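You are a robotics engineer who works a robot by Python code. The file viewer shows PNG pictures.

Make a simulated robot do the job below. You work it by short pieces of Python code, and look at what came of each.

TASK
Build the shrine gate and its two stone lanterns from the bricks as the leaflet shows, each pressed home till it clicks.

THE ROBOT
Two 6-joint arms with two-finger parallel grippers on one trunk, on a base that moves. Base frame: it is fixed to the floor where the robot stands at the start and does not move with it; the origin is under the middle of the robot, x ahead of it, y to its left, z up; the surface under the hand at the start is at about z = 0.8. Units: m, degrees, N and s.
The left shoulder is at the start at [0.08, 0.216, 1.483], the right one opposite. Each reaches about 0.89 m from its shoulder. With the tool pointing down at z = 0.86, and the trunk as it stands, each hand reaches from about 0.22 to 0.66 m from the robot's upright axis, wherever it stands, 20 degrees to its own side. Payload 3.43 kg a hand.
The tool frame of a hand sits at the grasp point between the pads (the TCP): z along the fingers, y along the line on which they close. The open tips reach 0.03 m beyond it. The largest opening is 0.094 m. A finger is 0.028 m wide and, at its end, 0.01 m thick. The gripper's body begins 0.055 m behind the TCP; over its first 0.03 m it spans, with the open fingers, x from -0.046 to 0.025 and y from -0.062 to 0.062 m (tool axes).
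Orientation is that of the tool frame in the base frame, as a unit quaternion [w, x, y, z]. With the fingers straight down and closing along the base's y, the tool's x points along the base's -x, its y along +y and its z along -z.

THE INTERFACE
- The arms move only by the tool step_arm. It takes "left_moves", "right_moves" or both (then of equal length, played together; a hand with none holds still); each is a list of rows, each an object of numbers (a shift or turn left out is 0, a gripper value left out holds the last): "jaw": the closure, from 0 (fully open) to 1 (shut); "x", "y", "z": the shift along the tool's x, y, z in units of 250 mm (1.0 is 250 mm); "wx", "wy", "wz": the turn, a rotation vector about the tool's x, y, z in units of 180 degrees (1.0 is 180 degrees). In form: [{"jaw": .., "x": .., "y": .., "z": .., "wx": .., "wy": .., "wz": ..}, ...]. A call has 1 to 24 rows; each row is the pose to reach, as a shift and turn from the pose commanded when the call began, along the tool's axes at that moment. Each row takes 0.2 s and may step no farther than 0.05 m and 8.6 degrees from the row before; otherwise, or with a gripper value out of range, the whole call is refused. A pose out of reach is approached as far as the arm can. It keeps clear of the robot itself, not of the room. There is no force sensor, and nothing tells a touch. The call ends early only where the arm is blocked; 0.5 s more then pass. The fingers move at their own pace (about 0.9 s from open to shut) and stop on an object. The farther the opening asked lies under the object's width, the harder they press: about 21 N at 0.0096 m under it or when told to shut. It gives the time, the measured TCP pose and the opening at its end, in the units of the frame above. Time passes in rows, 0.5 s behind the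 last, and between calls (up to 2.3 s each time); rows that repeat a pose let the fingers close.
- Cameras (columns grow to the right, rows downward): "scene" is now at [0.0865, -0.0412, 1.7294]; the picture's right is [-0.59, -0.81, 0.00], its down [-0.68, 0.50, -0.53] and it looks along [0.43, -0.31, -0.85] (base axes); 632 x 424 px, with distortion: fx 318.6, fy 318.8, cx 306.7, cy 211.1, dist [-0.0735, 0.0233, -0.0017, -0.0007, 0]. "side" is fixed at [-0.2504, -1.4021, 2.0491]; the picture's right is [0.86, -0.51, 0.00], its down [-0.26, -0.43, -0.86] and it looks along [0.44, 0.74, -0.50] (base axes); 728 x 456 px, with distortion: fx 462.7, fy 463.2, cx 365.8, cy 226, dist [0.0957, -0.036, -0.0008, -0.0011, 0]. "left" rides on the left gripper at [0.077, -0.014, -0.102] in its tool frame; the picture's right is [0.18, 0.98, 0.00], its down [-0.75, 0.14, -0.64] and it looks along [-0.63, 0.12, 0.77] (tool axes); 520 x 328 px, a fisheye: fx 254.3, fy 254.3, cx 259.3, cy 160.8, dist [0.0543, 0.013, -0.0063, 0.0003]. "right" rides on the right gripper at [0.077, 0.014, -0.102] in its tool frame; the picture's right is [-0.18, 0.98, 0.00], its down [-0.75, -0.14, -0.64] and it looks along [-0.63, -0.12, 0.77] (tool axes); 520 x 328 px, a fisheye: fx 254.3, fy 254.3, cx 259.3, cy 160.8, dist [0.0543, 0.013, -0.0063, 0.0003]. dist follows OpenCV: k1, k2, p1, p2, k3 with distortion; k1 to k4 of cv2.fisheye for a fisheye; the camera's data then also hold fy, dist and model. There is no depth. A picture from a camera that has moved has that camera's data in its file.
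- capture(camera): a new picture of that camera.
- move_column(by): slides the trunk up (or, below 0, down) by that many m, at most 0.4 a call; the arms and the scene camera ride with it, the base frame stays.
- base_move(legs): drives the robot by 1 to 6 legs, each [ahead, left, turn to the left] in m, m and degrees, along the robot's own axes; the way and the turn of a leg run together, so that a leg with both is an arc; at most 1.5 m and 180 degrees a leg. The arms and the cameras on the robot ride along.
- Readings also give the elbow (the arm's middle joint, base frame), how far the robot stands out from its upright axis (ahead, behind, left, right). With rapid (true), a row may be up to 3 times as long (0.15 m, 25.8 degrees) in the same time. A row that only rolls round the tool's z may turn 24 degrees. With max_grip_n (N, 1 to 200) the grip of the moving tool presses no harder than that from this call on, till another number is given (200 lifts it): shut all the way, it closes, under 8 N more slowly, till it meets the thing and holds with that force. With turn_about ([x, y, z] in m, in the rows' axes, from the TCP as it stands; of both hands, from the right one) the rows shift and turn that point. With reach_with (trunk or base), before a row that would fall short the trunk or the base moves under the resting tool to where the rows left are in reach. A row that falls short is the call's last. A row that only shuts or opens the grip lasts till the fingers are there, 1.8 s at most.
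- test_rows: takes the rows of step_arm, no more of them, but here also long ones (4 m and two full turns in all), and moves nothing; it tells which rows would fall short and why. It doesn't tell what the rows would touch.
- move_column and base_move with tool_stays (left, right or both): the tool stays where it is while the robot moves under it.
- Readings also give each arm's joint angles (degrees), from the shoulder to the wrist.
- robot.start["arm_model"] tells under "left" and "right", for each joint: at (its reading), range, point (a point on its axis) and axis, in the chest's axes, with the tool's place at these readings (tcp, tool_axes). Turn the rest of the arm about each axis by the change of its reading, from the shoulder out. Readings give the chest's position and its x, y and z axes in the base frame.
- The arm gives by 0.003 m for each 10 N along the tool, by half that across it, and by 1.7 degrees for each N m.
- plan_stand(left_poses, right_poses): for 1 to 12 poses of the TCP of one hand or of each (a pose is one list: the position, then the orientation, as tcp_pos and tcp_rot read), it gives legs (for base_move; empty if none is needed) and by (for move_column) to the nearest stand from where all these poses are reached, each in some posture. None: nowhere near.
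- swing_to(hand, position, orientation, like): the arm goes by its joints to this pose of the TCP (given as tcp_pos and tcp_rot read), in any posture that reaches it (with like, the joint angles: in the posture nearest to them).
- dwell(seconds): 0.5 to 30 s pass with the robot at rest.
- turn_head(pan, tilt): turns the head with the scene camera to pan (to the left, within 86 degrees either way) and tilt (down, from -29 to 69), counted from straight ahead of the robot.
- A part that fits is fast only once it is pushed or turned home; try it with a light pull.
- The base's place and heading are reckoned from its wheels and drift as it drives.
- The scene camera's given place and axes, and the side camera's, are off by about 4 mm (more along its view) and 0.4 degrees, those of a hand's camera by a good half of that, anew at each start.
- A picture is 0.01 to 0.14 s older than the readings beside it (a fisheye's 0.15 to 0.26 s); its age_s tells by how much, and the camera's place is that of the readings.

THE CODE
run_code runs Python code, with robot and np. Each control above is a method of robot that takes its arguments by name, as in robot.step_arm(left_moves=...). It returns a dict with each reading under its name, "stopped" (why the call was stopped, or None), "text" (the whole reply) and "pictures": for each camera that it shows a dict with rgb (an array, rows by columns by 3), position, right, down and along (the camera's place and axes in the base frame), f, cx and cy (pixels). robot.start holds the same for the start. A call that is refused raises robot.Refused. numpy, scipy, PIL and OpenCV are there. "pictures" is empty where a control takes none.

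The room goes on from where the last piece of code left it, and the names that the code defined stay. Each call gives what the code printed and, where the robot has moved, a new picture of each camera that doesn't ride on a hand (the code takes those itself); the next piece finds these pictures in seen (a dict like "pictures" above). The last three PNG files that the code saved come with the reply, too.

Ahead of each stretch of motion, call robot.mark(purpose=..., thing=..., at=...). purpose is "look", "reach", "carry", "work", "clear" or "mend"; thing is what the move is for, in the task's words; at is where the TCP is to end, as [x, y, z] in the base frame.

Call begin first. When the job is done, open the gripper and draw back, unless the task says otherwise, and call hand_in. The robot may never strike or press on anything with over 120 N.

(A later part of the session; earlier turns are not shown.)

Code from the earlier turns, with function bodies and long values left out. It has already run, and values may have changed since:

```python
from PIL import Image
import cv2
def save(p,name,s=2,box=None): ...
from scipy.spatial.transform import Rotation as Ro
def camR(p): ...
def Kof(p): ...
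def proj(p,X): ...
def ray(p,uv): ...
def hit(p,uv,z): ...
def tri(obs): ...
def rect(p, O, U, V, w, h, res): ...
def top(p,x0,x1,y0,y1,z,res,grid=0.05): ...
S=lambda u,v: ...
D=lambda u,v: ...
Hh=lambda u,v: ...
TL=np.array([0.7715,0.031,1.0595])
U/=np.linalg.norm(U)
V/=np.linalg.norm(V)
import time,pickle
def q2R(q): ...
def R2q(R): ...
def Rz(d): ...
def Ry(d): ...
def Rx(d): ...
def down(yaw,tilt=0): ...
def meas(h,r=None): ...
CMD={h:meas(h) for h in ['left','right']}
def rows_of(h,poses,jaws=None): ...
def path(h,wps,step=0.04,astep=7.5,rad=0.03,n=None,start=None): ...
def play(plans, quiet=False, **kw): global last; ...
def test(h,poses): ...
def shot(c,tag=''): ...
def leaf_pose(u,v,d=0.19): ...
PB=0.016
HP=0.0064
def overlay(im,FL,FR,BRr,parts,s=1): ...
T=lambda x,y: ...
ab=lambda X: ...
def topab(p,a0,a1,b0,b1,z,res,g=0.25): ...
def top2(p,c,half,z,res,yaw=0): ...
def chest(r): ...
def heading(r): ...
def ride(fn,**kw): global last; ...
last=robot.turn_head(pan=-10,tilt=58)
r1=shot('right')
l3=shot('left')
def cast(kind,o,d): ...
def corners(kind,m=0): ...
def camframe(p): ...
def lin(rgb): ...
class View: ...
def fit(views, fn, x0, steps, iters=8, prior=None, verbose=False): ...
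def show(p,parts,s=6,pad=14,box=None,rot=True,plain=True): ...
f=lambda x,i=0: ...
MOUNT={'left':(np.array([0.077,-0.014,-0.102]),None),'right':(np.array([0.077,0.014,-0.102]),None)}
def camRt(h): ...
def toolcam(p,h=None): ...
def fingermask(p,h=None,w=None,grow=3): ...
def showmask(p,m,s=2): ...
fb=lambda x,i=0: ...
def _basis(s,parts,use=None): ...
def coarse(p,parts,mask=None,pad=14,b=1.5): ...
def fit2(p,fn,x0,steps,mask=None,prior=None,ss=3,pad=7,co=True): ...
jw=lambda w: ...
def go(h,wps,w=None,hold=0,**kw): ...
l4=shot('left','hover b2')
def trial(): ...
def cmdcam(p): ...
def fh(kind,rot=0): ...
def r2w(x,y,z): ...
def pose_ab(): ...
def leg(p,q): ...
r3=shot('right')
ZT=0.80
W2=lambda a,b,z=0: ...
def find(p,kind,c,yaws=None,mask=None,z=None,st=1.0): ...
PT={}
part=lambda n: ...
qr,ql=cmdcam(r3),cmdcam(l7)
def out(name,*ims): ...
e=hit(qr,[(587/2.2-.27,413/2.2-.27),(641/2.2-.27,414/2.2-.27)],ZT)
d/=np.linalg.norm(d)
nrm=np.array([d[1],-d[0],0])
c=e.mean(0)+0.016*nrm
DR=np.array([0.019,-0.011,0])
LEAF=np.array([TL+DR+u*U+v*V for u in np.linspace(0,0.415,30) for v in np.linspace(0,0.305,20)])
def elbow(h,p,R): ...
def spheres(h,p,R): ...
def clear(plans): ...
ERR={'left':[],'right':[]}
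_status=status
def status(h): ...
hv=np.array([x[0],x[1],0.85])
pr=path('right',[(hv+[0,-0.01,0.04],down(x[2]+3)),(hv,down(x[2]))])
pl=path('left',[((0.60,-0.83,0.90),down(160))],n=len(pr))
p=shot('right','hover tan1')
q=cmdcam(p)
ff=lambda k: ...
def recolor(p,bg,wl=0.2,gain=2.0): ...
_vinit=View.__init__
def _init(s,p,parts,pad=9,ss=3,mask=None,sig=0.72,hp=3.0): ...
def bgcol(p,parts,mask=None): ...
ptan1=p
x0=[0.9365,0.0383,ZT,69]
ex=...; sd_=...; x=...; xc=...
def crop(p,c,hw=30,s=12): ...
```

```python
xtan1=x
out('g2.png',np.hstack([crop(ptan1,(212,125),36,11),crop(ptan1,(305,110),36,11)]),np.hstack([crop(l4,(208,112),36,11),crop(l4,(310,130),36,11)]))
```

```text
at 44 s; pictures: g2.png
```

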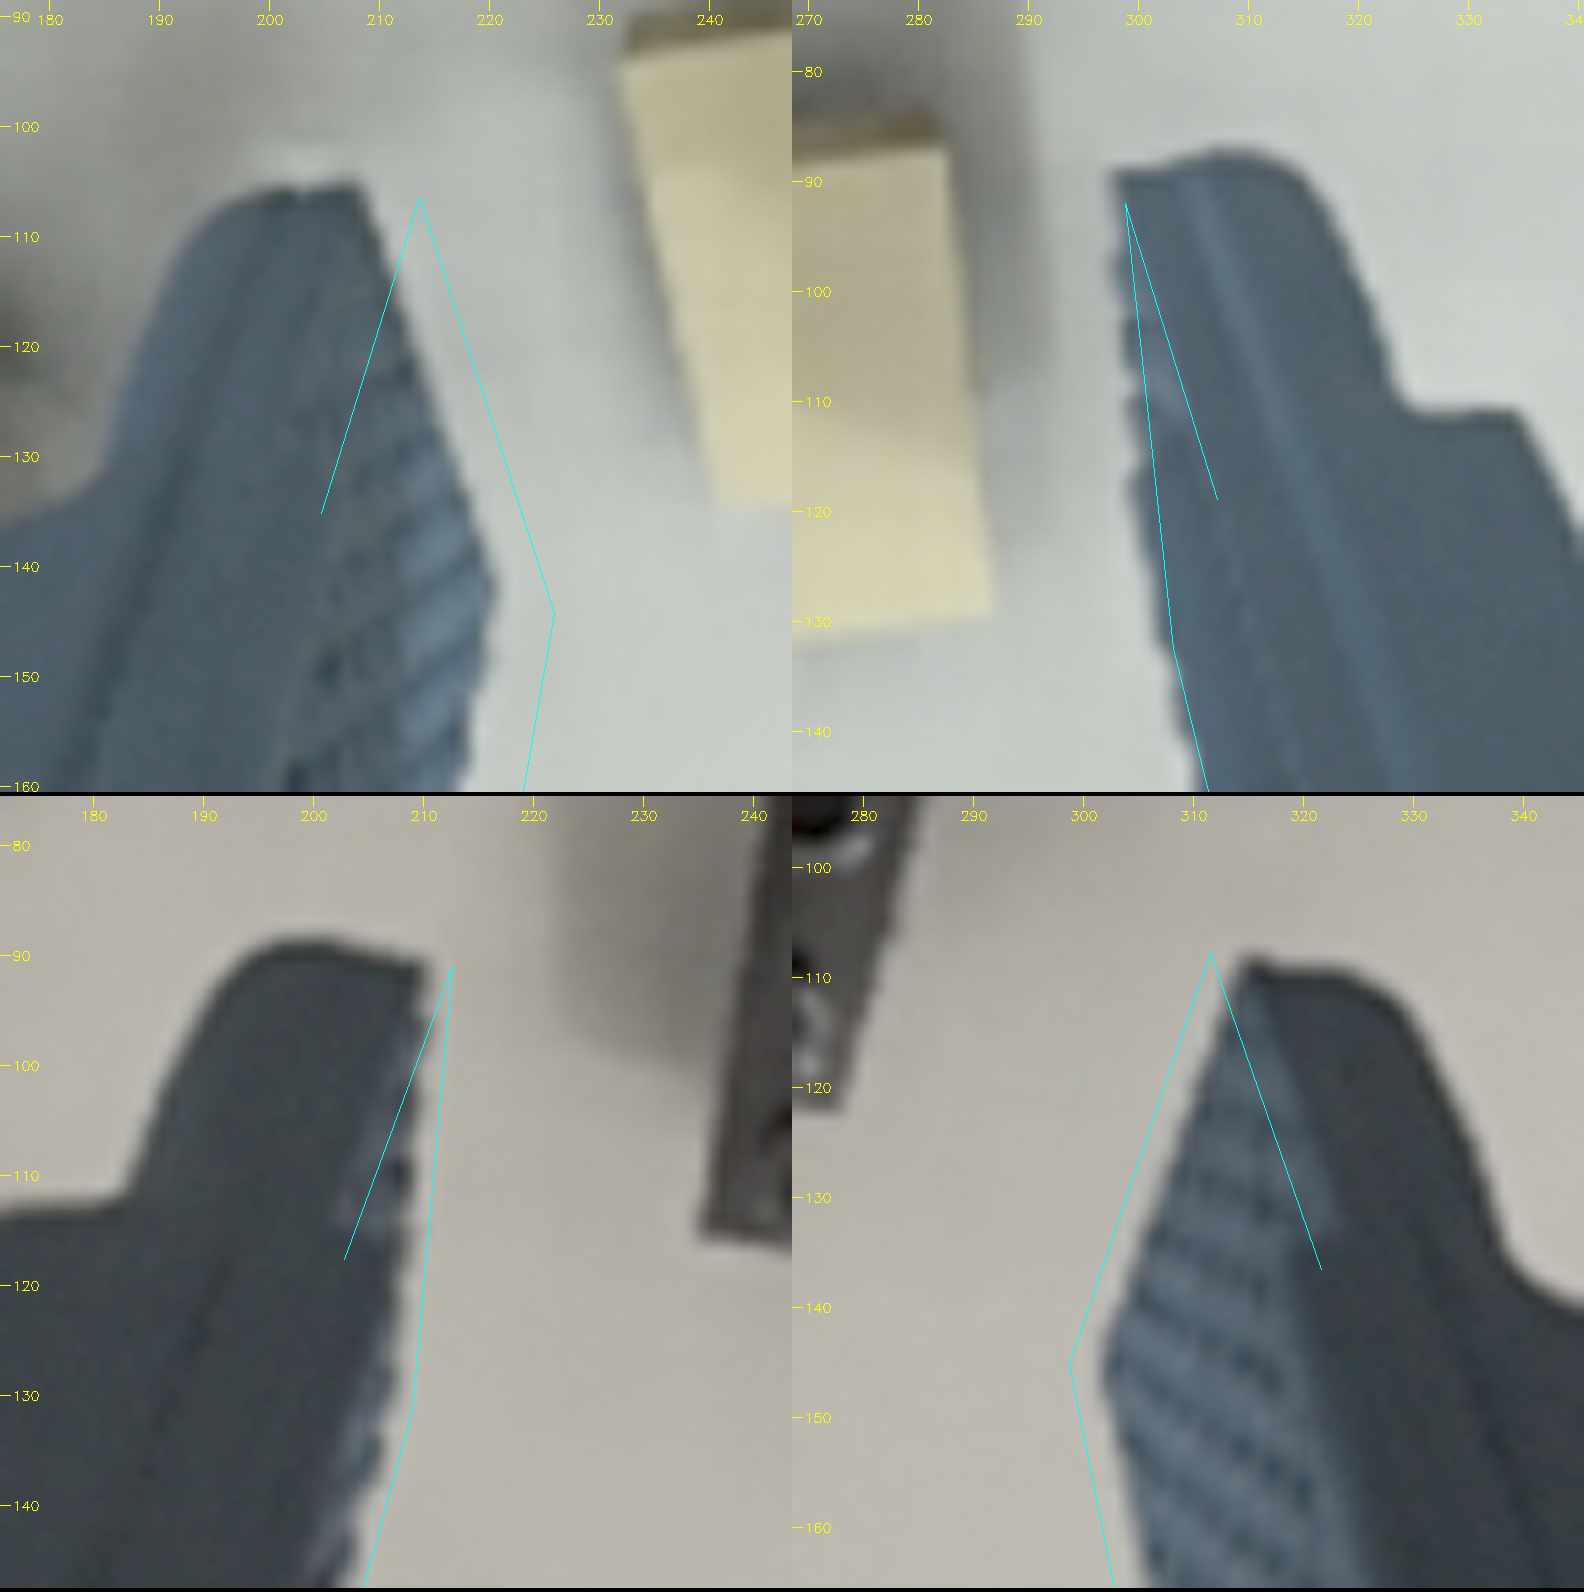

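```python
from scipy.optimize import least_squares
obsR=[(.0942,-1,1,174.3,111.8),(.0942,-1,-1,189,147.3),(.0942,1,1,335.6,83.5),(.0499,-1,1,208.5,104.9),(.0499,-1,-1,220.7,142),(.0499,1,1,297.2,88.6)]
obsL=[(.0941,-1,1,179,85.7),(.0941,1,1,342.3,113.8),(.0941,1,-1,327.3,149.2),(.0581,-1,1,210.4,90.2),(.0581,1,1,314.3,107.8),(.0581,1,-1,301.6,145.3)]
def res(x):
    r=[]
    for o,p,d in[(obsR,ptan1,x[:3]),(obsL,l4,x[3:6])]:
        q=toolcam(p);q['position']=q['position']+d/1000
        for w,sy,sx,u,v in o: r+=list(proj(q,[sx*(0.014+x[7]/1000),sy*(w+x[6]/1000)/2,0.03])[0]-[u,v])
    return np.array(r)
s_=least_squares(res,np.zeros(8));print(s_.x,s_.fun,np.sqrt(np.diag(np.linalg.inv(s_.jac.T@s_.jac)))*0.3)
for n,pp in[('redD',r3),('redB',r3),('black1',r3)]:
    x=PT[n][1];print(n,fit2(cmdcam(pp),ff('brick'),[x[0],x[1],ZT,x[2]],[2e-4,2e-4,2e-4,0.6],fingermask(pp),ss=3)[0])
```

```text
[-1.9792  1.7701 -0.3803 -1.3525 -0.0141  1.7036  2.204  -0.2027] [-0.2081 -0.2409  0.1561 -0.1284  0.0789  0.3613 -0.2496 -0.4482  0.1074 -0.0981  0.0747  0.4949  0.0247  0.2688  0.0872 -0.2421 -0.0166  0.1996 -0.0125
 -0.0684  0.1257 -0.0111 -0.202  -0.151 ] [0.4236 0.1179 0.7415 0.418  0.1106 0.713  0.4179 0.0995]
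redD [ 0.9704 -0.0797  0.7999 49.8965]
redB [ 0.9086 -0.1861  0.7976 -3.8585]
black1 [ 0.8201 -0.1143  0.7966 51.3037]
at 44 s; pictures: none, as the robot has not moved
```

```python
MOUNT['right']=(np.array([0.077,0.014,-0.102])+[-0.0019,0.00177,-0.0004],MOUNT['right'][1])
MOUNT['left']=(np.array([0.077,-0.014,-0.102])+[-0.0011,0.0,0.0013],MOUNT['left'][1])
def fingermask(p,h=None,w=None,grow=2):
    h=h or p['cam'];w=(p['w'] if w is None else w)+0.0022;q=toolcam(p,h)
    m=np.zeros(p['rgb'].shape[:2],np.uint8)
    for s in(-1,1):
        prof=[(0.030,0.014,0.009),(0.02,0.0155,0.012),(0.004,0.0155,0.012),(0.003,0.0155,0.018),(-0.03,0.016,0.022),(-0.055,0.017,0.03)]
        for a,b in zip(prof[:-1],prof[1:]):
            pts=np.array([[sx*hx,s*(w/2+dy),z] for z,hx,th in(a,b) for sx in(-1,0,1) for dy in(0,th)])
            cv2.fillConvexPoly(m,cv2.convexHull(proj(q,pts).round().astype(np.int32)),1)
    poly=np.array([(70,200),(74,168),(118,170),(120,180),(200,194),(300,205),(420,206),(432,230),(520,215),(520,330),(0,330),(0,260)],float)
    if h=='right': poly[:,0]=519-poly[:,0];poly[:,1]-=3;poly[poly[:,1]>300,1]=330
    cv2.fillPoly(m,[poly.astype(np.int32)],1)
    return cv2.dilate(m,np.ones((2*grow+1,2*grow+1),np.uint8))==0
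def locate(p,kind,x0,chroma=False,zp=0.003,co=True):
    q=cmdcam(p);m=fingermask(p);x0=[x0[0],x0[1],ZT,x0[-1]]
    if chroma: q=recolor(q,bgcol(q,ff(kind)(x0),m),0.15)
    x,sd_,ex,xc=fit2(q,ff(kind),x0,[2e-4,2e-4,2e-4,0.6 if kind!='beam' else 0.15],m,ss=4 if kind!='beam' else 3,prior=[.01,.01,zp,10],co=co)
    print('located',x,'fit',ex,'coarse',xc);return x,show(q,ff(kind)(x),6 if kind!='beam' else 3,pad=20)
def heldfit(p,kind,x0,rot=0,chroma=False,prior=(.003,.001,.001,1.5,1.0),co=False):
    q=toolcam(p);m=fingermask(p,grow=1);fn=fh(kind,rot)
    if chroma: q=recolor(q,bgcol(q,fn(x0),m),0.15)
    x,sd_,ex,xc=fit2(q,fn,x0,[2e-4,2e-4,2e-4,0.6 if kind!='beam' else 0.2,0.6 if kind!='beam' else 0.3],m,ss=4 if kind!='beam' else 3,prior=prior,co=co)
    print('held mm',x[:3]*1000,'deg',x[3:],'fit',ex);return x,show(q,fn(x),6 if kind!='beam' else 3,pad=18)
x,im=locate(ptan1,'tile',xtan1,True)
tgt=np.array([x[0],x[1],0.8318]);Rg=down(x[3])
po=path('right',[(tgt,Rg)],step=0.012)
play({'right':(po+[po[-1]],[None]*len(po)+[1.0])})
pg=shot('right','grip tan1')
xh,im=heldfit(pg,'tile',[0,0,0.0315,0,0],chroma=True,prior=(.003,.002,.003,2,1),co=True)
out('g3.png',im)
```

```text
located [ 0.9363  0.0429  0.8008 68.9721] fit [0.844] coarse [ 0.937   0.0444  0.7985 69.0217]
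right tcp [0.9357 0.0417 0.831 ] err mm [-0.6 -1.2 -0.8] deg [0.   0.   0.09] w 0.031 j [81.4, 14.8, 0.0, 78.9, 0.0, -93.6, 28.4] chest 1.3951 t 46.3
held mm [-1.2253 -1.712  34.8507] deg [-3.5708 -1.8303] fit [0.52]
at 46 s; pictures: scene, side, g3.png
```

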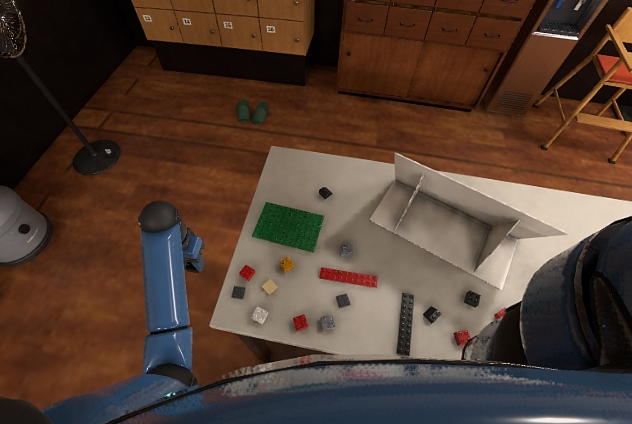

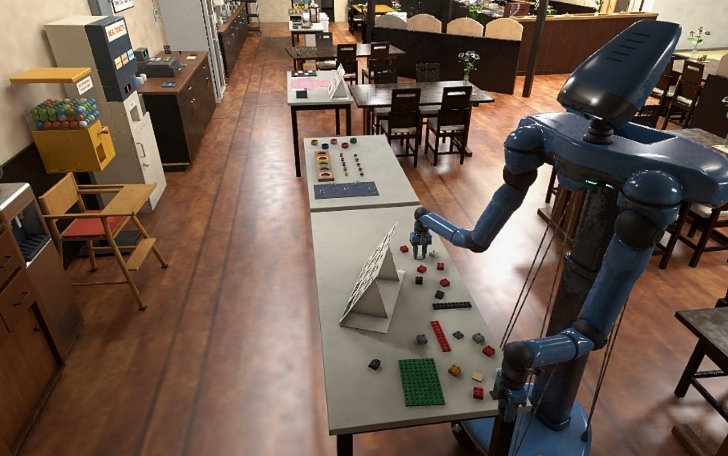

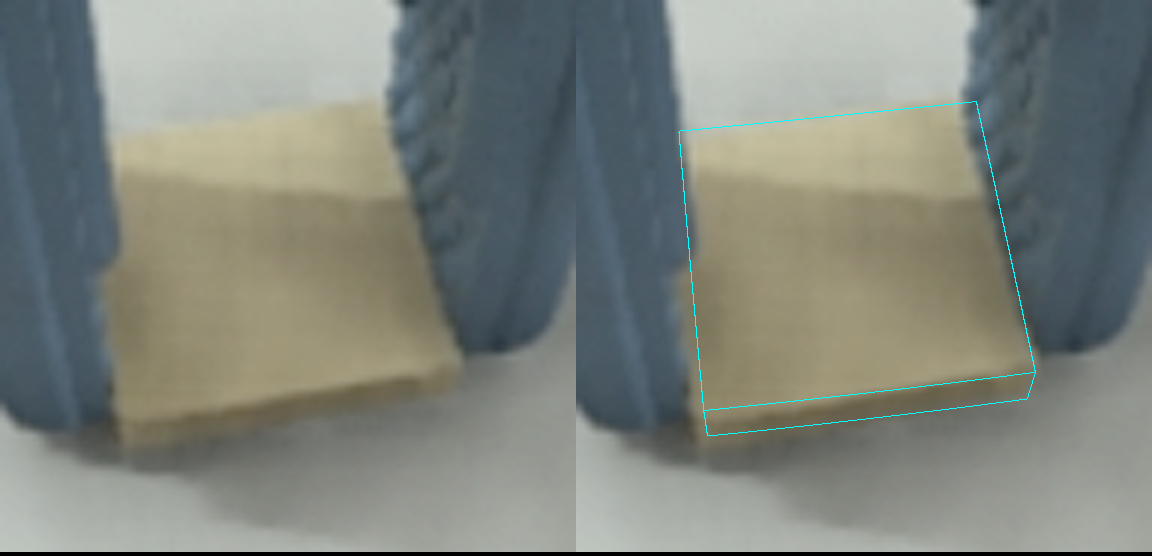

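```python
BASE={'right':np.array([0.4965,-0.5605,0.80,62.8]),'left':np.array([0.4939,-0.5594,0.80,62.8])}
def site(c,r,z=0.,w=2,d=2): return np.array([-(c+w/2-6)*PB,-(r+d/2-4)*PB,HP+z])
def sitew(h,s): B=BASE[h];return B[:3]+Rz(B[3])@s
BUILT=[]   # (kind, place on plate, yaw on plate)
def scene_parts(t,R,extra=()):
    return [('base',t,R)]+[(k,t+R@s,R@Rz(y)) for k,s,y in list(BUILT)+list(extra)]
s_t=site(5,1);tw=sitew('right',s_t);Rp=down(BASE['right'][3]+90)
hv=tw+[0,0,0.0315+0.009]
robot.mark(purpose='carry',thing='tan tile',at=list(map(float,tw+[0,0,0.0315])))
c0=CMD['right'][0]
pr=path('right',[(c0+[0,0,0.06],CMD['right'][1]),((0.79,-0.30,0.895),down(115)),(hv+[0,0,0.04],Rp),(hv,Rp)],step=0.047)
print(len(pr),clear({'right':pr}),test('right',pr))
play({'right':(pr,None)})
ph=shot('right','hover place tan1')
out('g4.png',showmask(ph,fingermask(ph),3))
```

```text
20 {'leaf': 0.075, 'arms': 0.133} right hand would fall short: row 7, 8, 9, 10, 11, 12, 13, 14, 15, 16, 17, 18, 19, 20 (row 7: the arm would meet the robot's body; short by 0.003 m and 0.0 degrees; another posture of the arm reaches the last pose; with reach_with the robot looks for a place from which the rows are in reach)
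right tcp [ 0.8364 -0.1852  0.8923] err mm [368.4 360.7  45.4] deg [ -0.2    0.17 -52.5 ] w 0.031 j [52.8, -13.1, 0.0, 121.3, 0.3, -108.2, 26.0] chest 1.3945 t 48.4
at 48 s; pictures: scene, side, g4.png
```

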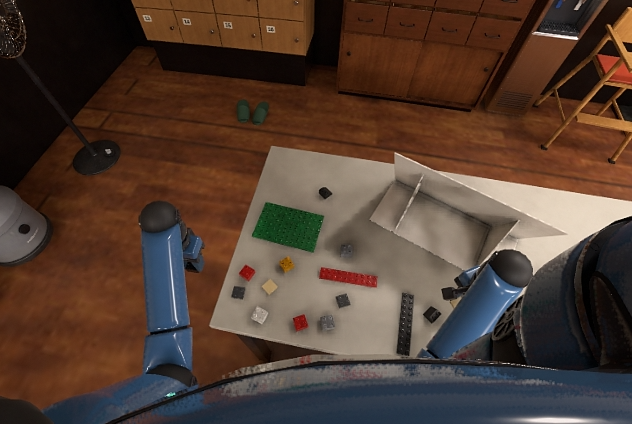

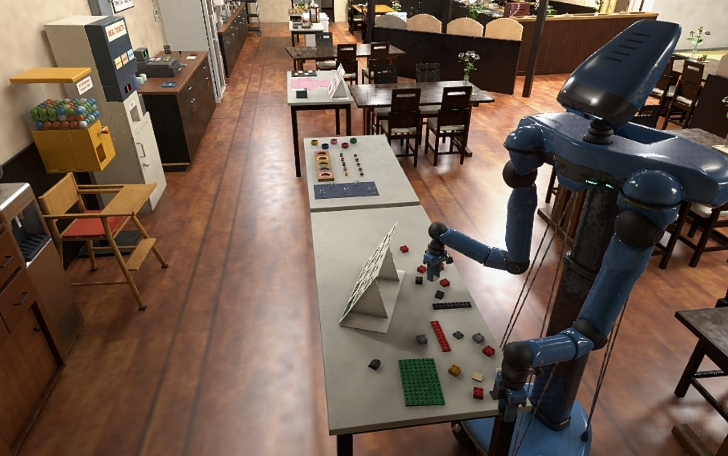

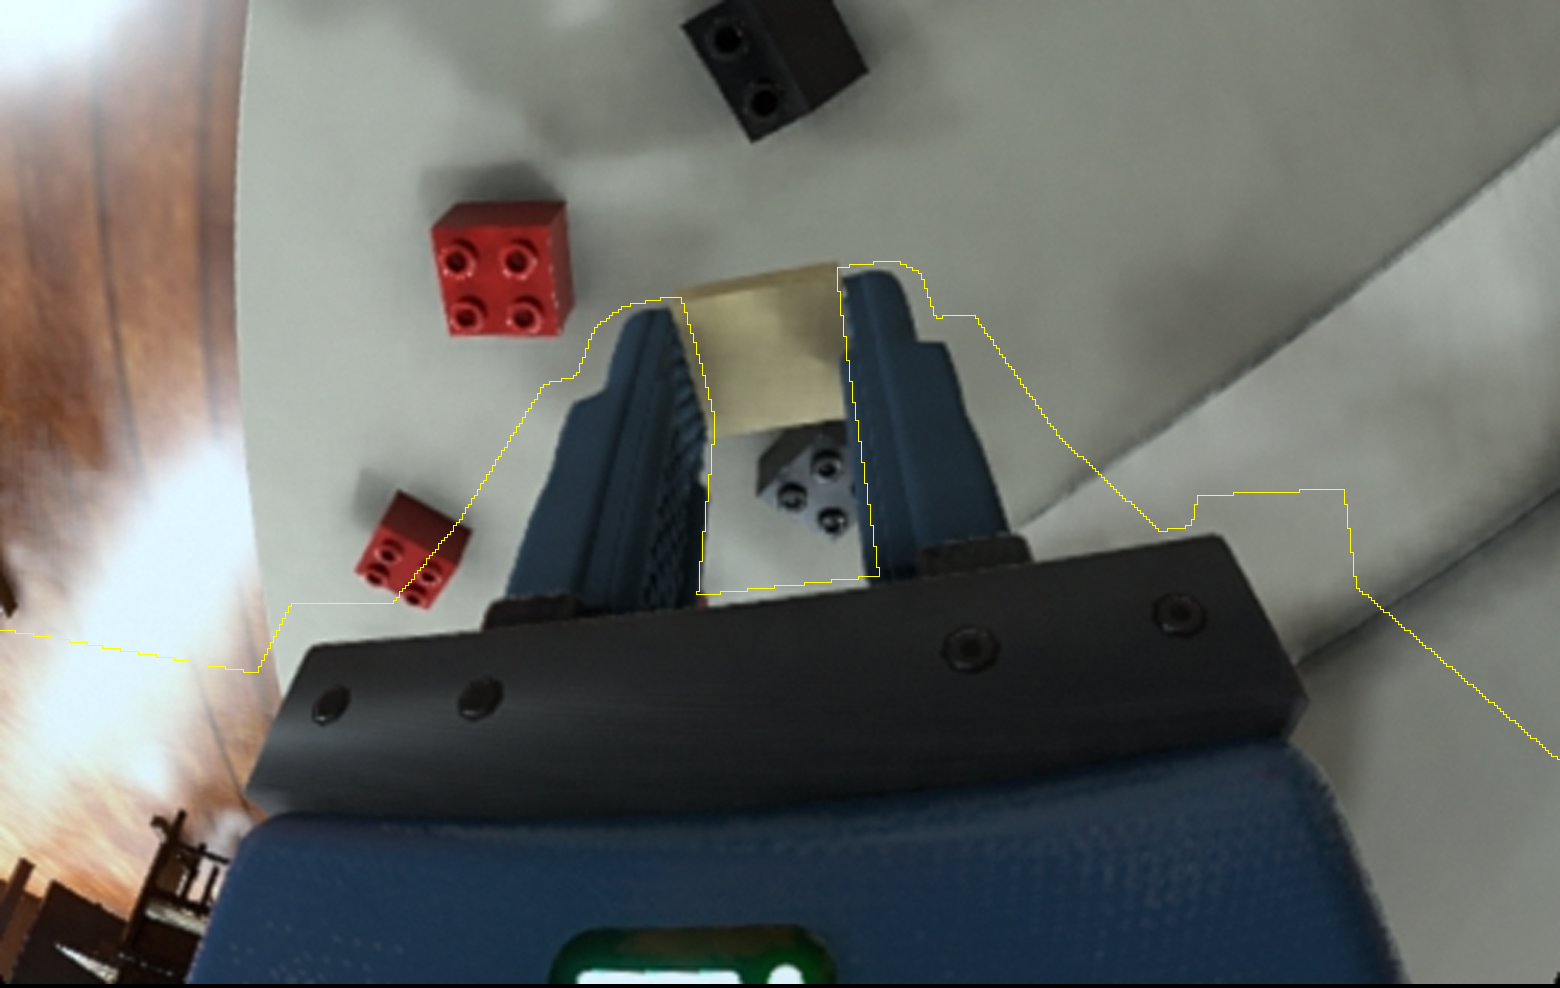

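```python
print(last['text'][-700:]);ERR['right'].pop()
print(pr[6][0],np.degrees(np.arctan2(-pr[6][1][1,0],-pr[6][1][0,0])))
pm,Rm=meas('right');yawm=np.degrees(np.arctan2(-Rm[1,0],-Rm[0,0]));print(pm,yawm)
CMD['right']=(pm+[0.0008,0.0015,0.0008],pr[6][1]);ph['cmd']=CMD['right']
for n in('redB','redD','slope1'):
    print(n,locate(ph,PT[n][0],PT[n][1],n[:3]=='red',zp=0.002)[0],locate(r3,PT[n][0],PT[n][1],n[:3]=='red',zp=0.002)[0] if n!='slope1' else PT[n][1])
def reach1(h,p,R,via=None):
    po=path(h,(via or [])+[(p,R)]);t=test(h,po)
    return t
def arcpath(h,p1,R1,zc,rmin=0.31,start=None,up=0.0,dn=0.035):
    # swing round the shoulder, no nearer than rmin, at height zc
    p0,R0=start or CMD[h];sh=elbow(h,p0,R0)[0]
    yw=lambda R:np.degrees(np.arctan2(-R[1,0],-R[0,0]))
    az=lambda p:np.degrees(np.arctan2(p[1]-sh[1],p[0]-sh[0]))
    wrap=lambda a:(a+180)%360-180
    y0=yw(R0);daz=wrap(az(p1)-az(p0));dy=daz+wrap(yw(R1)-az(p1))-wrap(y0-az(p0))
    r0_,r1_=np.hypot(*(p0-sh)[:2]),np.hypot(*(p1-sh)[:2]);wps=[]
    if zc-p0[2]>0.01: wps.append((np.r_[p0[:2],min(zc,p0[2]+max(up,0.7*(zc-p0[2])))],R0))
    for t in(0.2,0.4,0.6,0.8):
        p=p0+(p1-p0)*t;d=(p-sh)[:2];r=np.linalg.norm(d);rm=min(rmin,r0_+0.25*t,r1_+0.25*(1-t))
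        if r<rm: p[:2]=sh[:2]+d/r*rm
        p[2]=zc;wps.append((p,down(y0+dy*t)))
    wps.append((np.r_[p1[:2],max(p1[2]+dn,p1[2]+0.6*(zc-p1[2]))],R1));wps.append((np.array(p1,float),R1))
    return wps
for rm in(0.28,0.30,0.33):
    po=path('right',arcpath('right',hv,Rp,0.888,rm),step=0.047);print(rm,len(po),clear({'right':po}),test('right',po))
```

```text
364, -0.1852, 0.8923]
right_tcp_rot: [0.002, 0.768, -0.641, -0.001]
right_grip_width: 0.031
right_joint angles: [52.8, -13.1, 0.0, 121.3, 0.3, -108.2, 26.0]
right_elbow: [1.0241, -0.437, 1.0375]
right hand out of reach, approached as far as the arm can: row 8 (row 8: the arm would meet the robot's body; short by 0.039 m and 5.0 degrees)
right joints allow a turn about the tool's z of: [140.0, -190.0]
trunk travel left (down, up): [-0.724, 0.116]
robot x, y, heading: [1.0713, -0.6188, 179.1]
stands out: [0.516, 0.39, 0.345, 0.482]
chest position: [1.0703, -0.6178, 1.3945]
chest axes: [[-0.9998, 0.0183, -0.0002], [-0.0183, -0.9998, 0.0005], [-0.0002, 0.0005, 1.0]]
head pan, tilt: [-10.1, 57.9]
[ 0.8396 -0.1837  0.8939] 99.38311602353174
[ 0.8364 -0.1852  0.8923] 100.30098519173528
located [ 0.9093 -0.182   0.7997 -4.6531] fit [0.873] coarse [ 0.9113 -0.1798  0.7958 -4.7681]
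located [ 0.907  -0.1841  0.799  -3.8447] fit [0.891] coarse [ 0.9071 -0.1841  0.7988 -4.0613]
redB [ 0.9093 -0.182   0.7997 -4.6531] [ 0.907  -0.1841  0.799  -3.8447]
located [ 0.9746 -0.0734  0.7981 48.2882] fit [0.868] coarse [ 0.9757 -0.0724  0.7972 48.6038]
located [ 0.9696 -0.0759  0.7974 49.7562] fit [0.883] coarse [ 0.9704 -0.0745  0.7959 50.0687]
redD [ 0.9746 -0.0734  0.7981 48.2882] [ 0.9696 -0.0759  0.7974 49.7562]
located [  0.8343  -0.2354   0.7999 206.9919] fit [0.856] coarse [  0.8343  -0.2358   0.8019 207.1331]
slope1 [  0.8343  -0.2354   0.7999 206.9919] [  0.8332  -0.2377 208.2651]
0.28 13 {'leaf': 0.121, 'arms': 0.133} every row is in reach
0.3 13 {'leaf': 0.104, 'arms': 0.133} every row is in reach
0.33 13 {'leaf': 0.088, 'arms': 0.133} every row is in reach
at 48 s; pictures: scene, side
```

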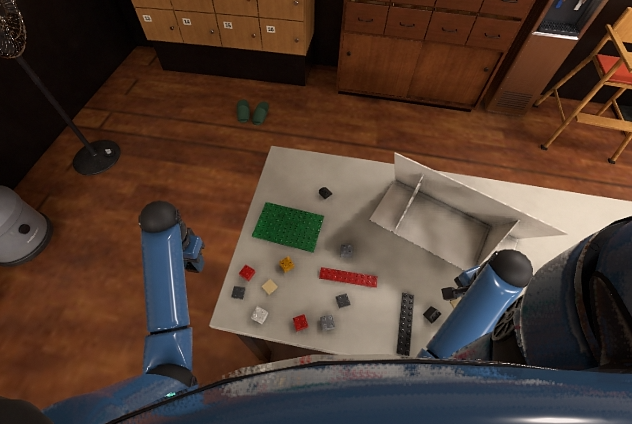

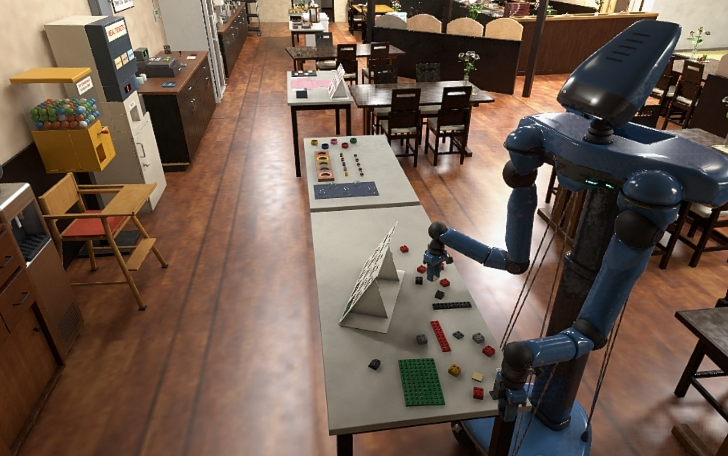

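```python
CMD['right']=(CMD['right'][0],down(100.3));ph['cmd']=CMD['right']
d=[]
for n,ref in(('redB',[0.907,-0.1841,0.799]),('redD',[0.9696,-0.0759,0.7974])):
    d.append(np.array(ref)-locate(ph,'brick',PT[n][1],True,zp=0.002)[0][:3])
print(d);CMD['right']=(CMD['right'][0]+np.mean(d,0),CMD['right'][1]);ph['cmd']=CMD['right'];print(CMD['right'][0]-pm)
_play=play
def play(plans,**kw):
    for h,(po,_) in plans.items():
        t=test(h,po)
        if 'every row is in reach' not in t: raise RuntimeError(t)
    r=_play(plans,**kw)
    if 'out of reach' in r['text'] or 'blocked' in r['text']: print(r['text']);raise RuntimeError('short')
    return r
yw=lambda R:np.degrees(np.arctan2(-R[1,0],-R[0,0]))
wrap=lambda a:(a+180)%360-180
def azim(h,p):
    sh=elbow(h,*CMD[h])[0];return np.degrees(np.arctan2(p[1]-sh[1],p[0]-sh[0])),np.hypot(p[0]-sh[0],p[1]-sh[1])
def probe(h,p,yaw):
    p0=CMD[h][0];p=np.array(p,float)
    wp=arcpath(h,p,down(yaw),0.89,0.33);po=path(h,wp);t=test(h,po);return t[:230]
for n in('black1','redB','redC','redD','redE','slope1','kbeam','white1','rbeam','darkA','grayA','grayB','redA','tan2','slope2'):
    x=PT[n][1];a,r=azim('right',x);print(n,round(a),round(r,3),probe('right',[x[0],x[1],0.835],a))
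```

```text
located [ 0.9093 -0.1808  0.7996 -3.7375] fit [0.872] coarse [ 0.9112 -0.1788  0.7959 -3.3264]
located [ 0.973  -0.071   0.7979 49.1503] fit [0.869] coarse [ 0.9745 -0.0695  0.7966 49.586 ]
[array([-0.0023, -0.0033, -0.0006]), array([-0.0034, -0.0049, -0.0005])]
[-0.002  -0.0026  0.0003]
black1 122 0.336 every row is in reach
redB 112 0.231 right hand would fall short: row 5, 6, 7 (row 5: the arm would meet the robot's body; short by 0.026 m and 1.0 degrees; no clear posture reaches the last pose from here; it does with the base 0.071 m ahead and 0.071 to the left; i
redC 108 0.366 every row is in reach
redD 94 0.322 every row is in reach
redE 99 0.535 every row is in reach
slope1 135 0.229 right hand would fall short: row 6, 7, 8 (row 6: the arm would meet the robot's body; short by 0.021 m and 3.0 degrees; no clear posture reaches the last pose from here; it does with the base 0.0 m ahead and 0.1 to the left; it do
kbeam 150 0.179 right hand would fall short: row 6, 7, 8, 9 (row 6: the arm would meet the robot's body; short by 0.029 m and 5.0 degrees; no clear posture reaches the last pose from here; it does with the base -0.071 m ahead and 0.071 to the lef
white1 89 0.428 every row is in reach
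rbeam -175 0.307 every row is in reach
darkA -167 0.251 every row is in reach
grayA -151 0.225 every row is in reach
grayB -178 0.383 every row is in reach
redA -140 0.274 every row is in reach
tan2 -143 0.399 every row is in reach
slope2 -178 0.595 right hand would fall short: row 15 (row 15: the arm is stretched; short by 0.008 m and 0.0 degrees; the last pose is in reach with the trunk moved by -0.15 m; with reach_with the robot looks for a place from which the rows are in
at 48 s; pictures: scene, side
```

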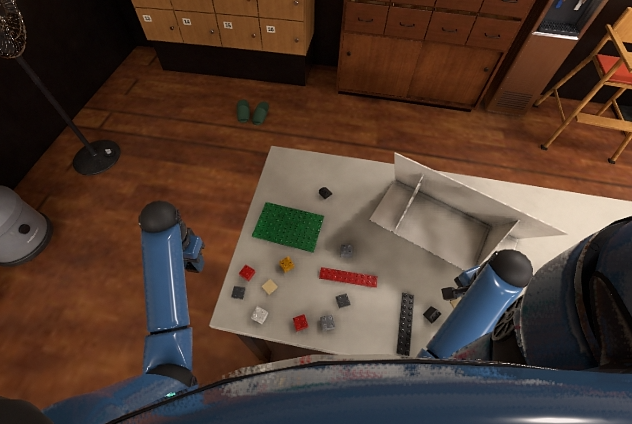

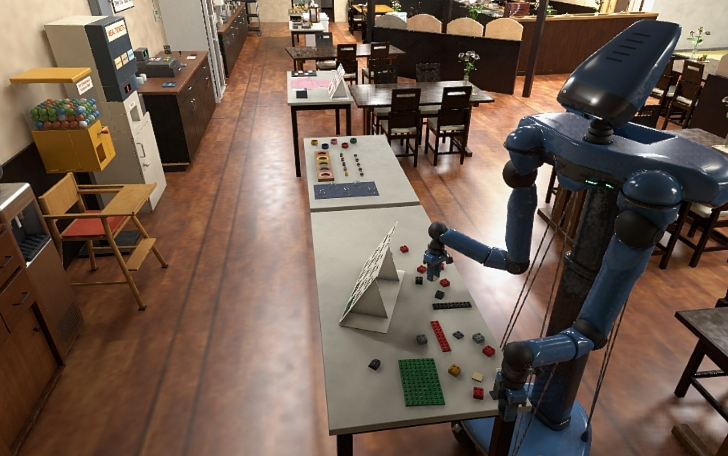

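```python
CMD['right']=(CMD['right'][0]+[0.0014,0.002,0],CMD['right'][1])
robot.mark(purpose='carry',thing='tan tile',at=list(map(float,tw+[0,0,0.0315])))
pr=path('right',arcpath('right',hv,Rp,0.888,0.30),step=0.047)
play({'right':(pr,None)})
ph=shot('right','hover place tan1')
def heldmask(p,kind,xh,rot=0,grow=3):
    m=np.zeros(p['rgb'].shape[:2],np.uint8);k,t,R=fh(kind,rot)(xh)[0]
    cv2.fillConvexPoly(m,cv2.convexHull(proj(toolcam(p),corners(k)@R.T+t).round().astype(np.int32)),1)
    return cv2.dilate(m,np.ones((2*grow+1,2*grow+1),np.uint8))==0
def basefit(p,x0,mask,co=True,tilt=True,extra=(),ss=2,piv=np.zeros(3)):
    q=cmdcam(p)
    def fn(x,i=0):
        R0=Rz(x[3]);R=Rx(x[4])@Ry(x[5])@R0
        return scene_parts(np.array(x[:3])+R0@piv-R@piv,R,extra)
    x=np.r_[x0[:4],0,0];st=[3e-4,3e-4,3e-4,0.2,0.2,0.2];pri=[.01,.01,.004,2,.4 if tilt else .01,.4 if tilt else .01]
    if co:
        x,_,e=fit([coarse(q,fn(x),mask)],fn,x,np.array(st)*2,iters=5,prior=[.01,.01,.001,2,.02,.02])
    x,sd_,ex=fit([View(q,fn(x),ss=ss,mask=mask,pad=7)],fn,x,st,iters=6,prior=pri)
    print('plate',x,'sd',sd_*1000,'fit',ex);return x,fn,q
t0=time.time()
m=fingermask(ph)&heldmask(ph,'tile',[0,0,0.0315,0,0])
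xb,fn,q=basefit(ph,BASE['right'],m,piv=s_t);print(time.time()-t0)
xh,im=heldfit(ph,'tile',[0,0,0.0312,0,0],prior=(.003,.0005,.0007,0.7,.5))
out('g4.png',show(q,fn(xb),4,plain=False),im)
```

```text
right tcp [ 0.4698 -0.5517  0.8482] err mm [ 1.8 -5.8  1.3] deg [ 0.03  0.11 -0.21] w 0.031 j [-17.0, 33.5, 0.0, 52.4, -0.1, -85.8, 43.4] chest 1.3945 t 51.5
plate [ 0.4909 -0.5561  0.7984 63.3111  0.056  -0.2137] sd [ 0.0104  0.0101  0.022   8.7107 19.8452 21.1885] fit [0.431]
8.516719818115234
held mm [ 1.0626  0.1556 31.0427] deg [-0.0347  0.4243] fit [0.504]
at 51 s; pictures: scene, side, g4.png
```

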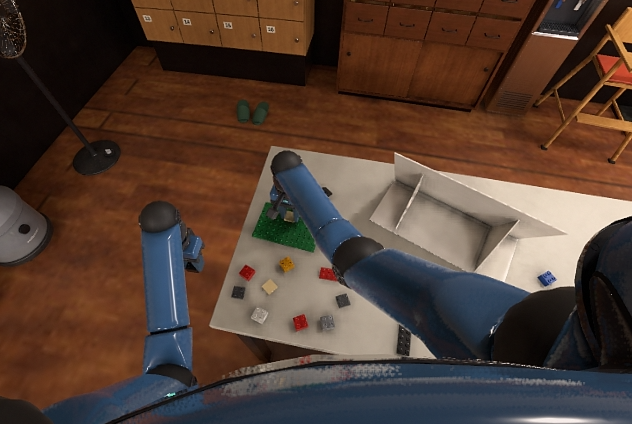

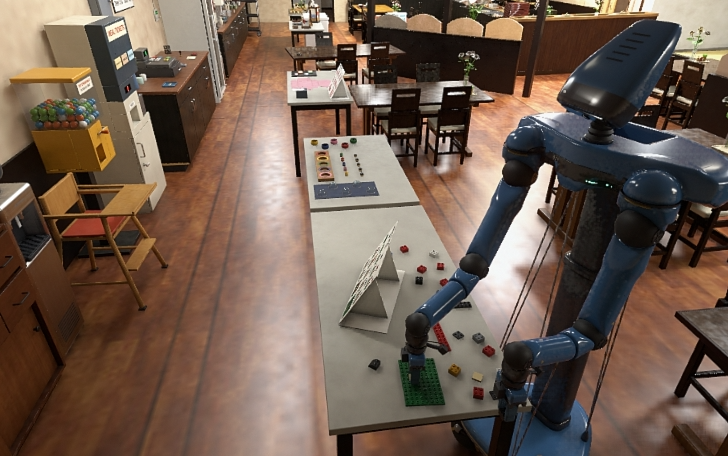

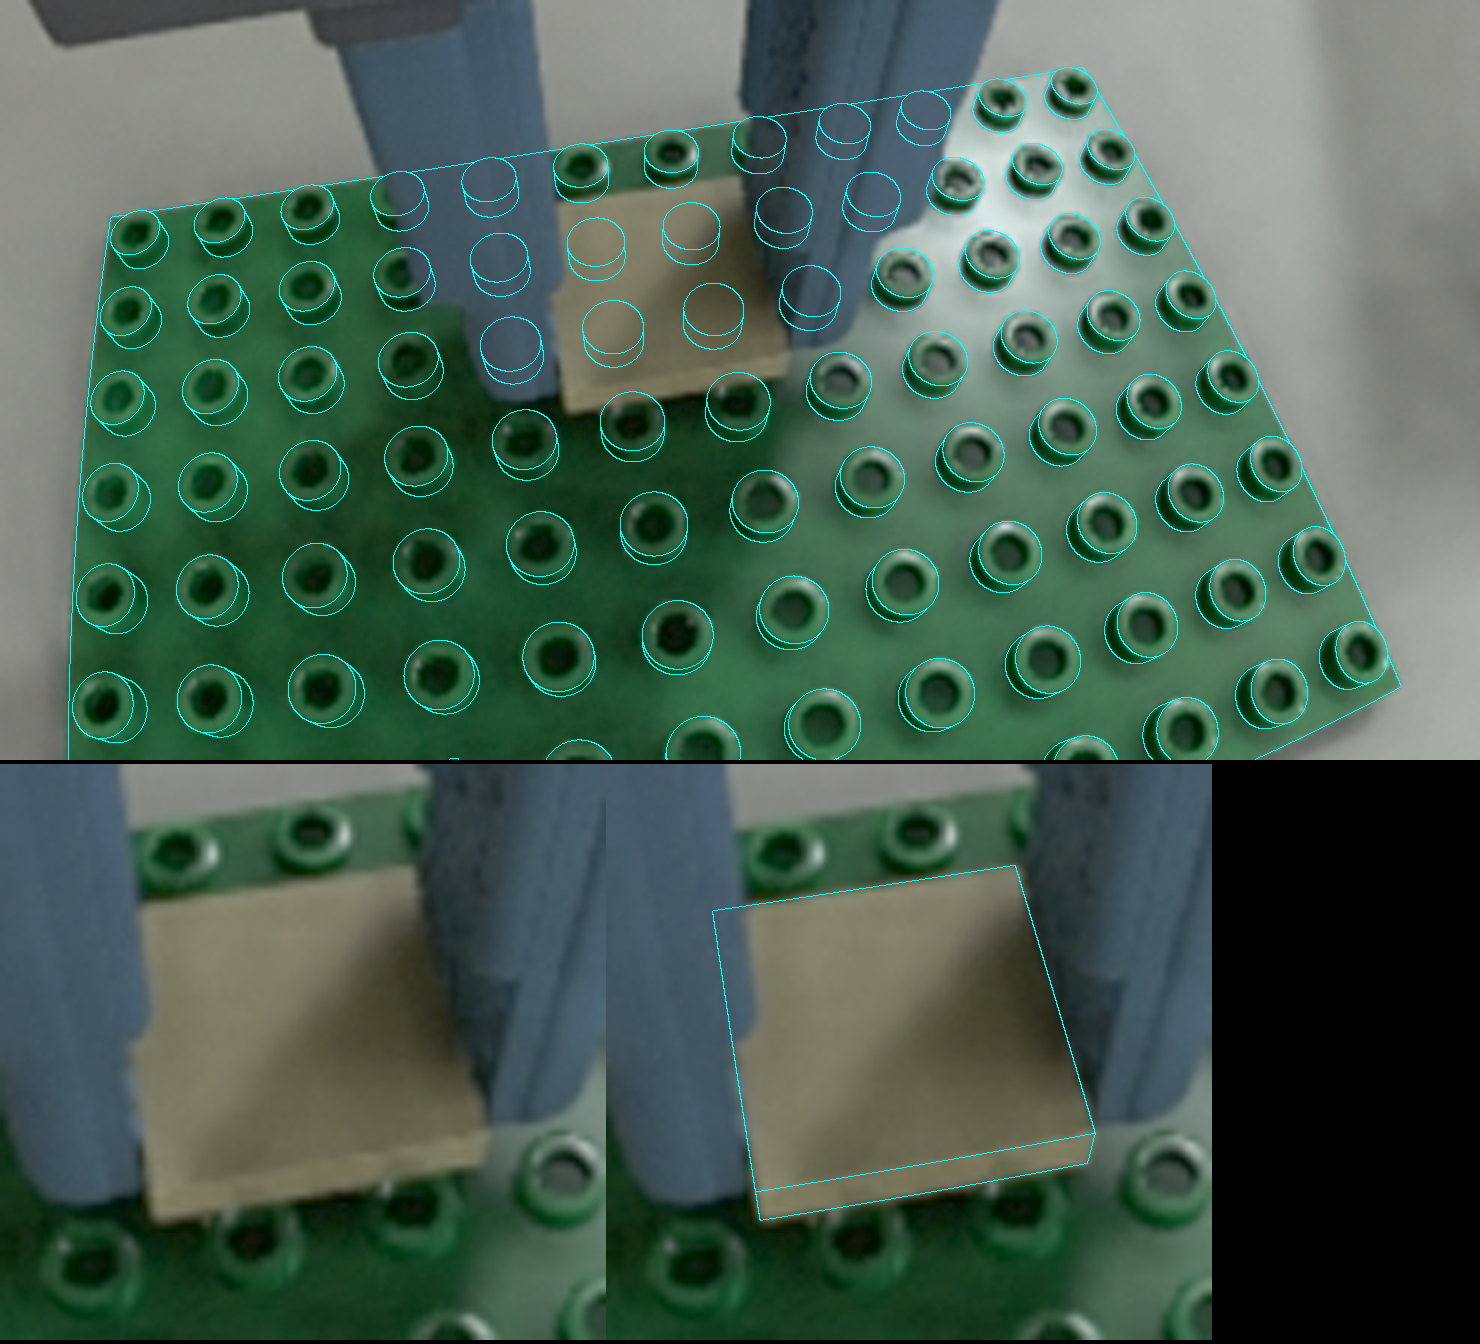

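```python
def aim(xb,s,xh,yaw_rel,lift):
    # tool pose that puts the held part on site s, lifted; yaw_rel: tool yaw less plate yaw
    R=down(xb[3]+yaw_rel)@Rz(xh[3]);t=np.array(xb[:3])+Rz(xb[3])@s
    return t+[0,0,lift]-R@np.array(xh[:3]),R
def offby(h,xb,s,xh,yaw_rel):
    p,R=aim(xb,s,xh,yaw_rel,0);c,Rc=CMD[h];d=Rc.T@(p-c)*1000
    print('to go (tool x,y,z mm)',np.round(d,2),'yaw',round(wrap(yw(R)-yw(Rc)),2));return d
xh=np.array([0.00106,0.0001,0.0310,0,0]);offby('right',xb,s_t,xh,90)
pp,Rp=aim(xb,s_t,xh,90,0.007)
go('right',[(pp,Rp)],n=2)
ph=shot('right','low tan1');m=fingermask(ph)&heldmask(ph,'tile',xh)
xb,fn,q=basefit(ph,xb,m,co=False,piv=s_t)
xh2,im=heldfit(ph,'tile',xh,prior=(.003,.0005,.0005,0.5,.3))
offby('right',xb,s_t,xh2,90)
```

```text
to go (tool x,y,z mm) [-8.05 -1.19 11.13] yaw 0.51
right tcp [ 0.4629 -0.5459  0.8457] err mm [ 1.5 -4.8  2.9] deg [ 0.03  0.11 -0.27] w 0.031 j [-16.2, 35.0, 0.0, 49.1, -0.1, -84.1, 42.1] chest 1.3945 t 52.1
plate [ 0.49   -0.5559  0.798  63.3016  0.0298  0.1386] sd [ 0.0101  0.0095  0.0197  8.588  19.2272 20.2222] fit [0.427]
held mm [ 0.9671  0.1339 31.1706] deg [-0.0976  0.2621] fit [0.564]
to go (tool x,y,z mm) [-0.78  0.17  7.18] yaw 0.09
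at 52 s; pictures: scene, side
```

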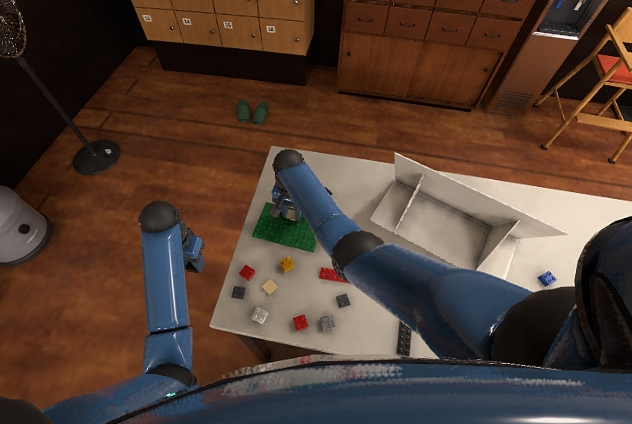

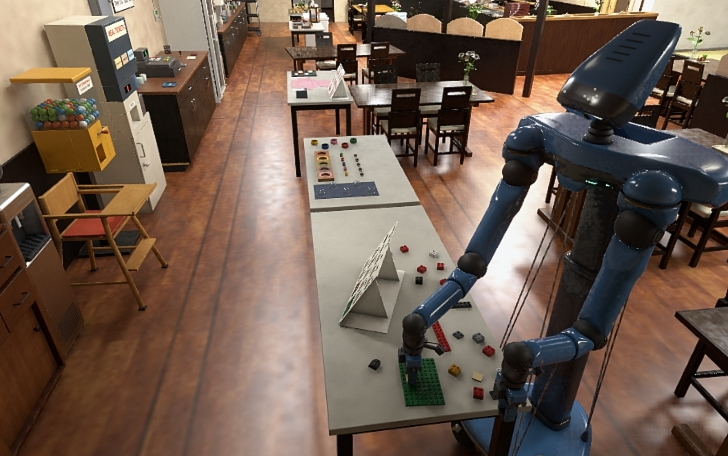

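```python
xh=xh2.copy();xh[3]=0
pp,Rp=aim(xb,s_t,xh,90,0.002)
play({'right':([(pp+[0,0,0.0035],Rp),(pp+[0,0,0.0015],Rp),(pp,Rp)],None)})
def check(h,kind,xh,s,yaw_rel,xb,rot=0,tag='',prior=(.003,.0005,.002,0.5,1.0),chroma=False):
    p=shot(h,tag);m=fingermask(p)&heldmask(p,kind,xh,rot)
    xb2,fn,q=basefit(p,xb,m,co=False,piv=s)
    xh2,im=heldfit(p,kind,xh,rot,prior=prior,chroma=chroma)
    offby(h,xb2,s,xh2,yaw_rel);return p,xb2,xh2,im,show(q,fn(xb2),3,plain=False)
p,xb2,xh2,im,im2=check('right','tile',xh,s_t,90,xb,tag='down tan1')
out('g5.png',im,im2)
```

```text
right tcp [ 0.4613 -0.5443  0.8426] err mm [ 0.6 -3.4  5. ] deg [ 0.03  0.11 -0.12] w 0.031 j [-16.1, 35.8, 0.0, 47.1, 0.0, -82.8, 42.0] chest 1.3945 t 52.8
plate [ 0.4911 -0.5562  0.7958 63.3841 -0.8861 -0.348 ] sd [ 0.0632  0.0556  0.0565 39.5928 61.83   61.0414] fit [0.036]
held mm [ 0.9788  0.0694 31.2146] deg [-0.1369  0.402 ] fit [0.551]
to go (tool x,y,z mm) [ 1.1  -0.1   4.14] yaw 0.22
at 53 s; pictures: scene, side, g5.png
```

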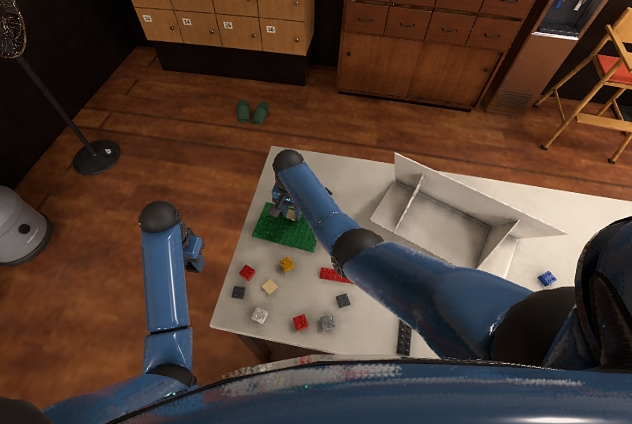

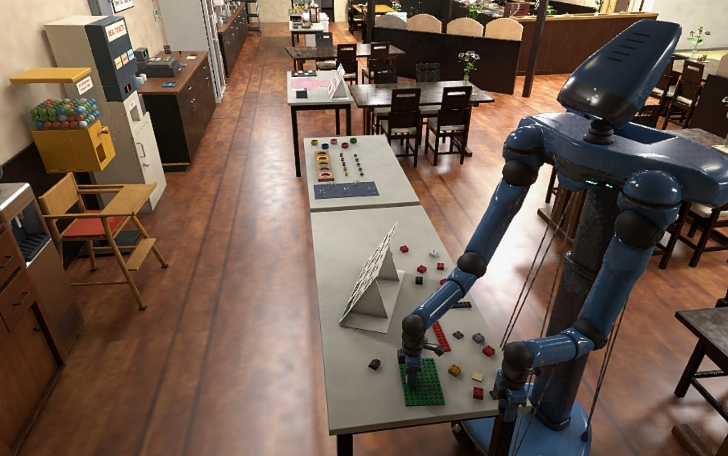

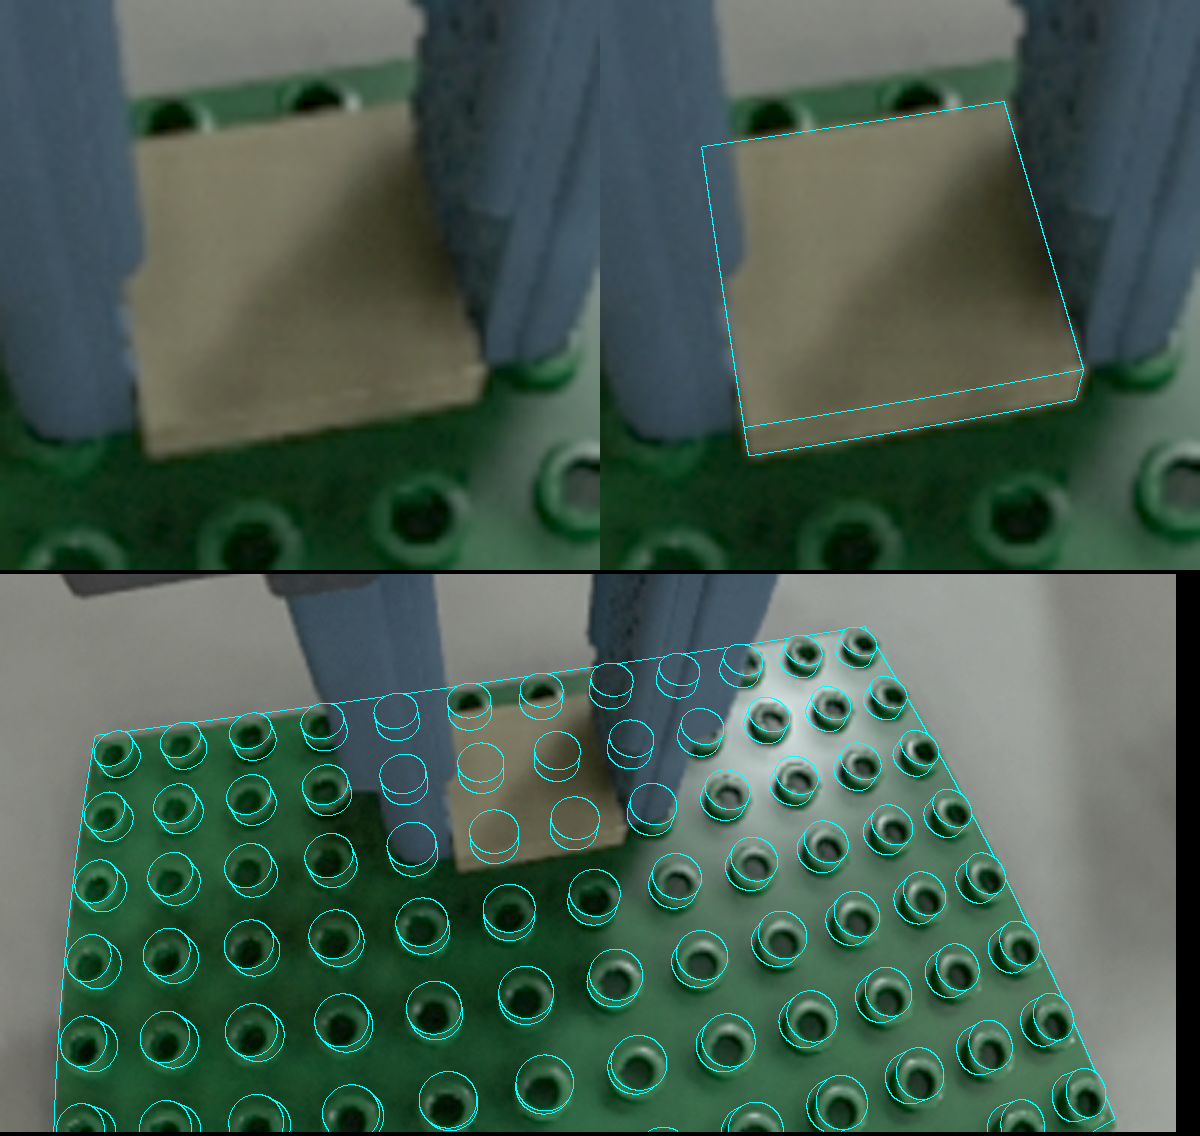

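```python
def expl(v,parts):
    Bm,use=v.basis(parts);c=np.linalg.solve(Bm.T@Bm+1e-2*np.eye(len(use)),Bm.T@v.Y);return 1-((v.Y-Bm@c)**2).sum()/(v.Y**2).sum()
def basefit(p,x0,mask,co=False,tilt=True,extra=(),ss=2,piv=np.zeros(3),dzs=(0,),tp=0.4):
    q=cmdcam(p)
    def fn(x,i=0):
        R0=Rz(x[3]);R=Rx(x[4])@Ry(x[5])@R0
        return scene_parts(np.array(x[:3])+R0@piv-R@piv,R,extra)
    x=np.r_[x0[:4],0,0];st=np.array([3e-4,3e-4,3e-4,0.2,0.2,0.2]);pri=[.01,.01,.004,2,tp if tilt else .01,tp if tilt else .01]
    if co:
        x,_,e=fit([coarse(q,fn(x),mask)],fn,x,st*2,iters=5,prior=[.01,.01,.001,2,.02,.02])
    v=coarse(q,fn(x),mask,pad=9,b=1.6);v.sil=False
    if len(dzs)>1:
        es=[expl(v,fn(x+[0,0,dz,0,0,0])) for dz in dzs];x=x+[0,0,dzs[int(np.argmax(es))],0,0,0]
    f4=lambda y,i=0:fn(np.r_[y,0,0])
    y,_,e=fit([v],f4,x[:4],st[:4]*2,iters=4,prior=pri[:4]);x=np.r_[y,0,0]
    x,sd_,ex=fit([View(q,fn(x),ss=ss,mask=mask,pad=7)],fn,x,st,iters=5,prior=pri)
    print('plate',x,'fit',e,ex);return x,fn,q
m=fingermask(p)&heldmask(p,'tile',xh)
xb2,fn,q=basefit(p,xb,m,piv=s_t,dzs=(0,-.0015,-.003,-.0045));offby('right',xb2,s_t,xh2,90)
out('g5.png',show(q,fn(xb2),4,plain=False))
```

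```text
plate [ 0.4924 -0.5571  0.7961 63.2918  0.0457  0.1423] fit [0.454] [0.435]
to go (tool x,y,z mm) [2.61 0.13 3.9 ] yaw 0.13
at 53 s; pictures: g5.png
```

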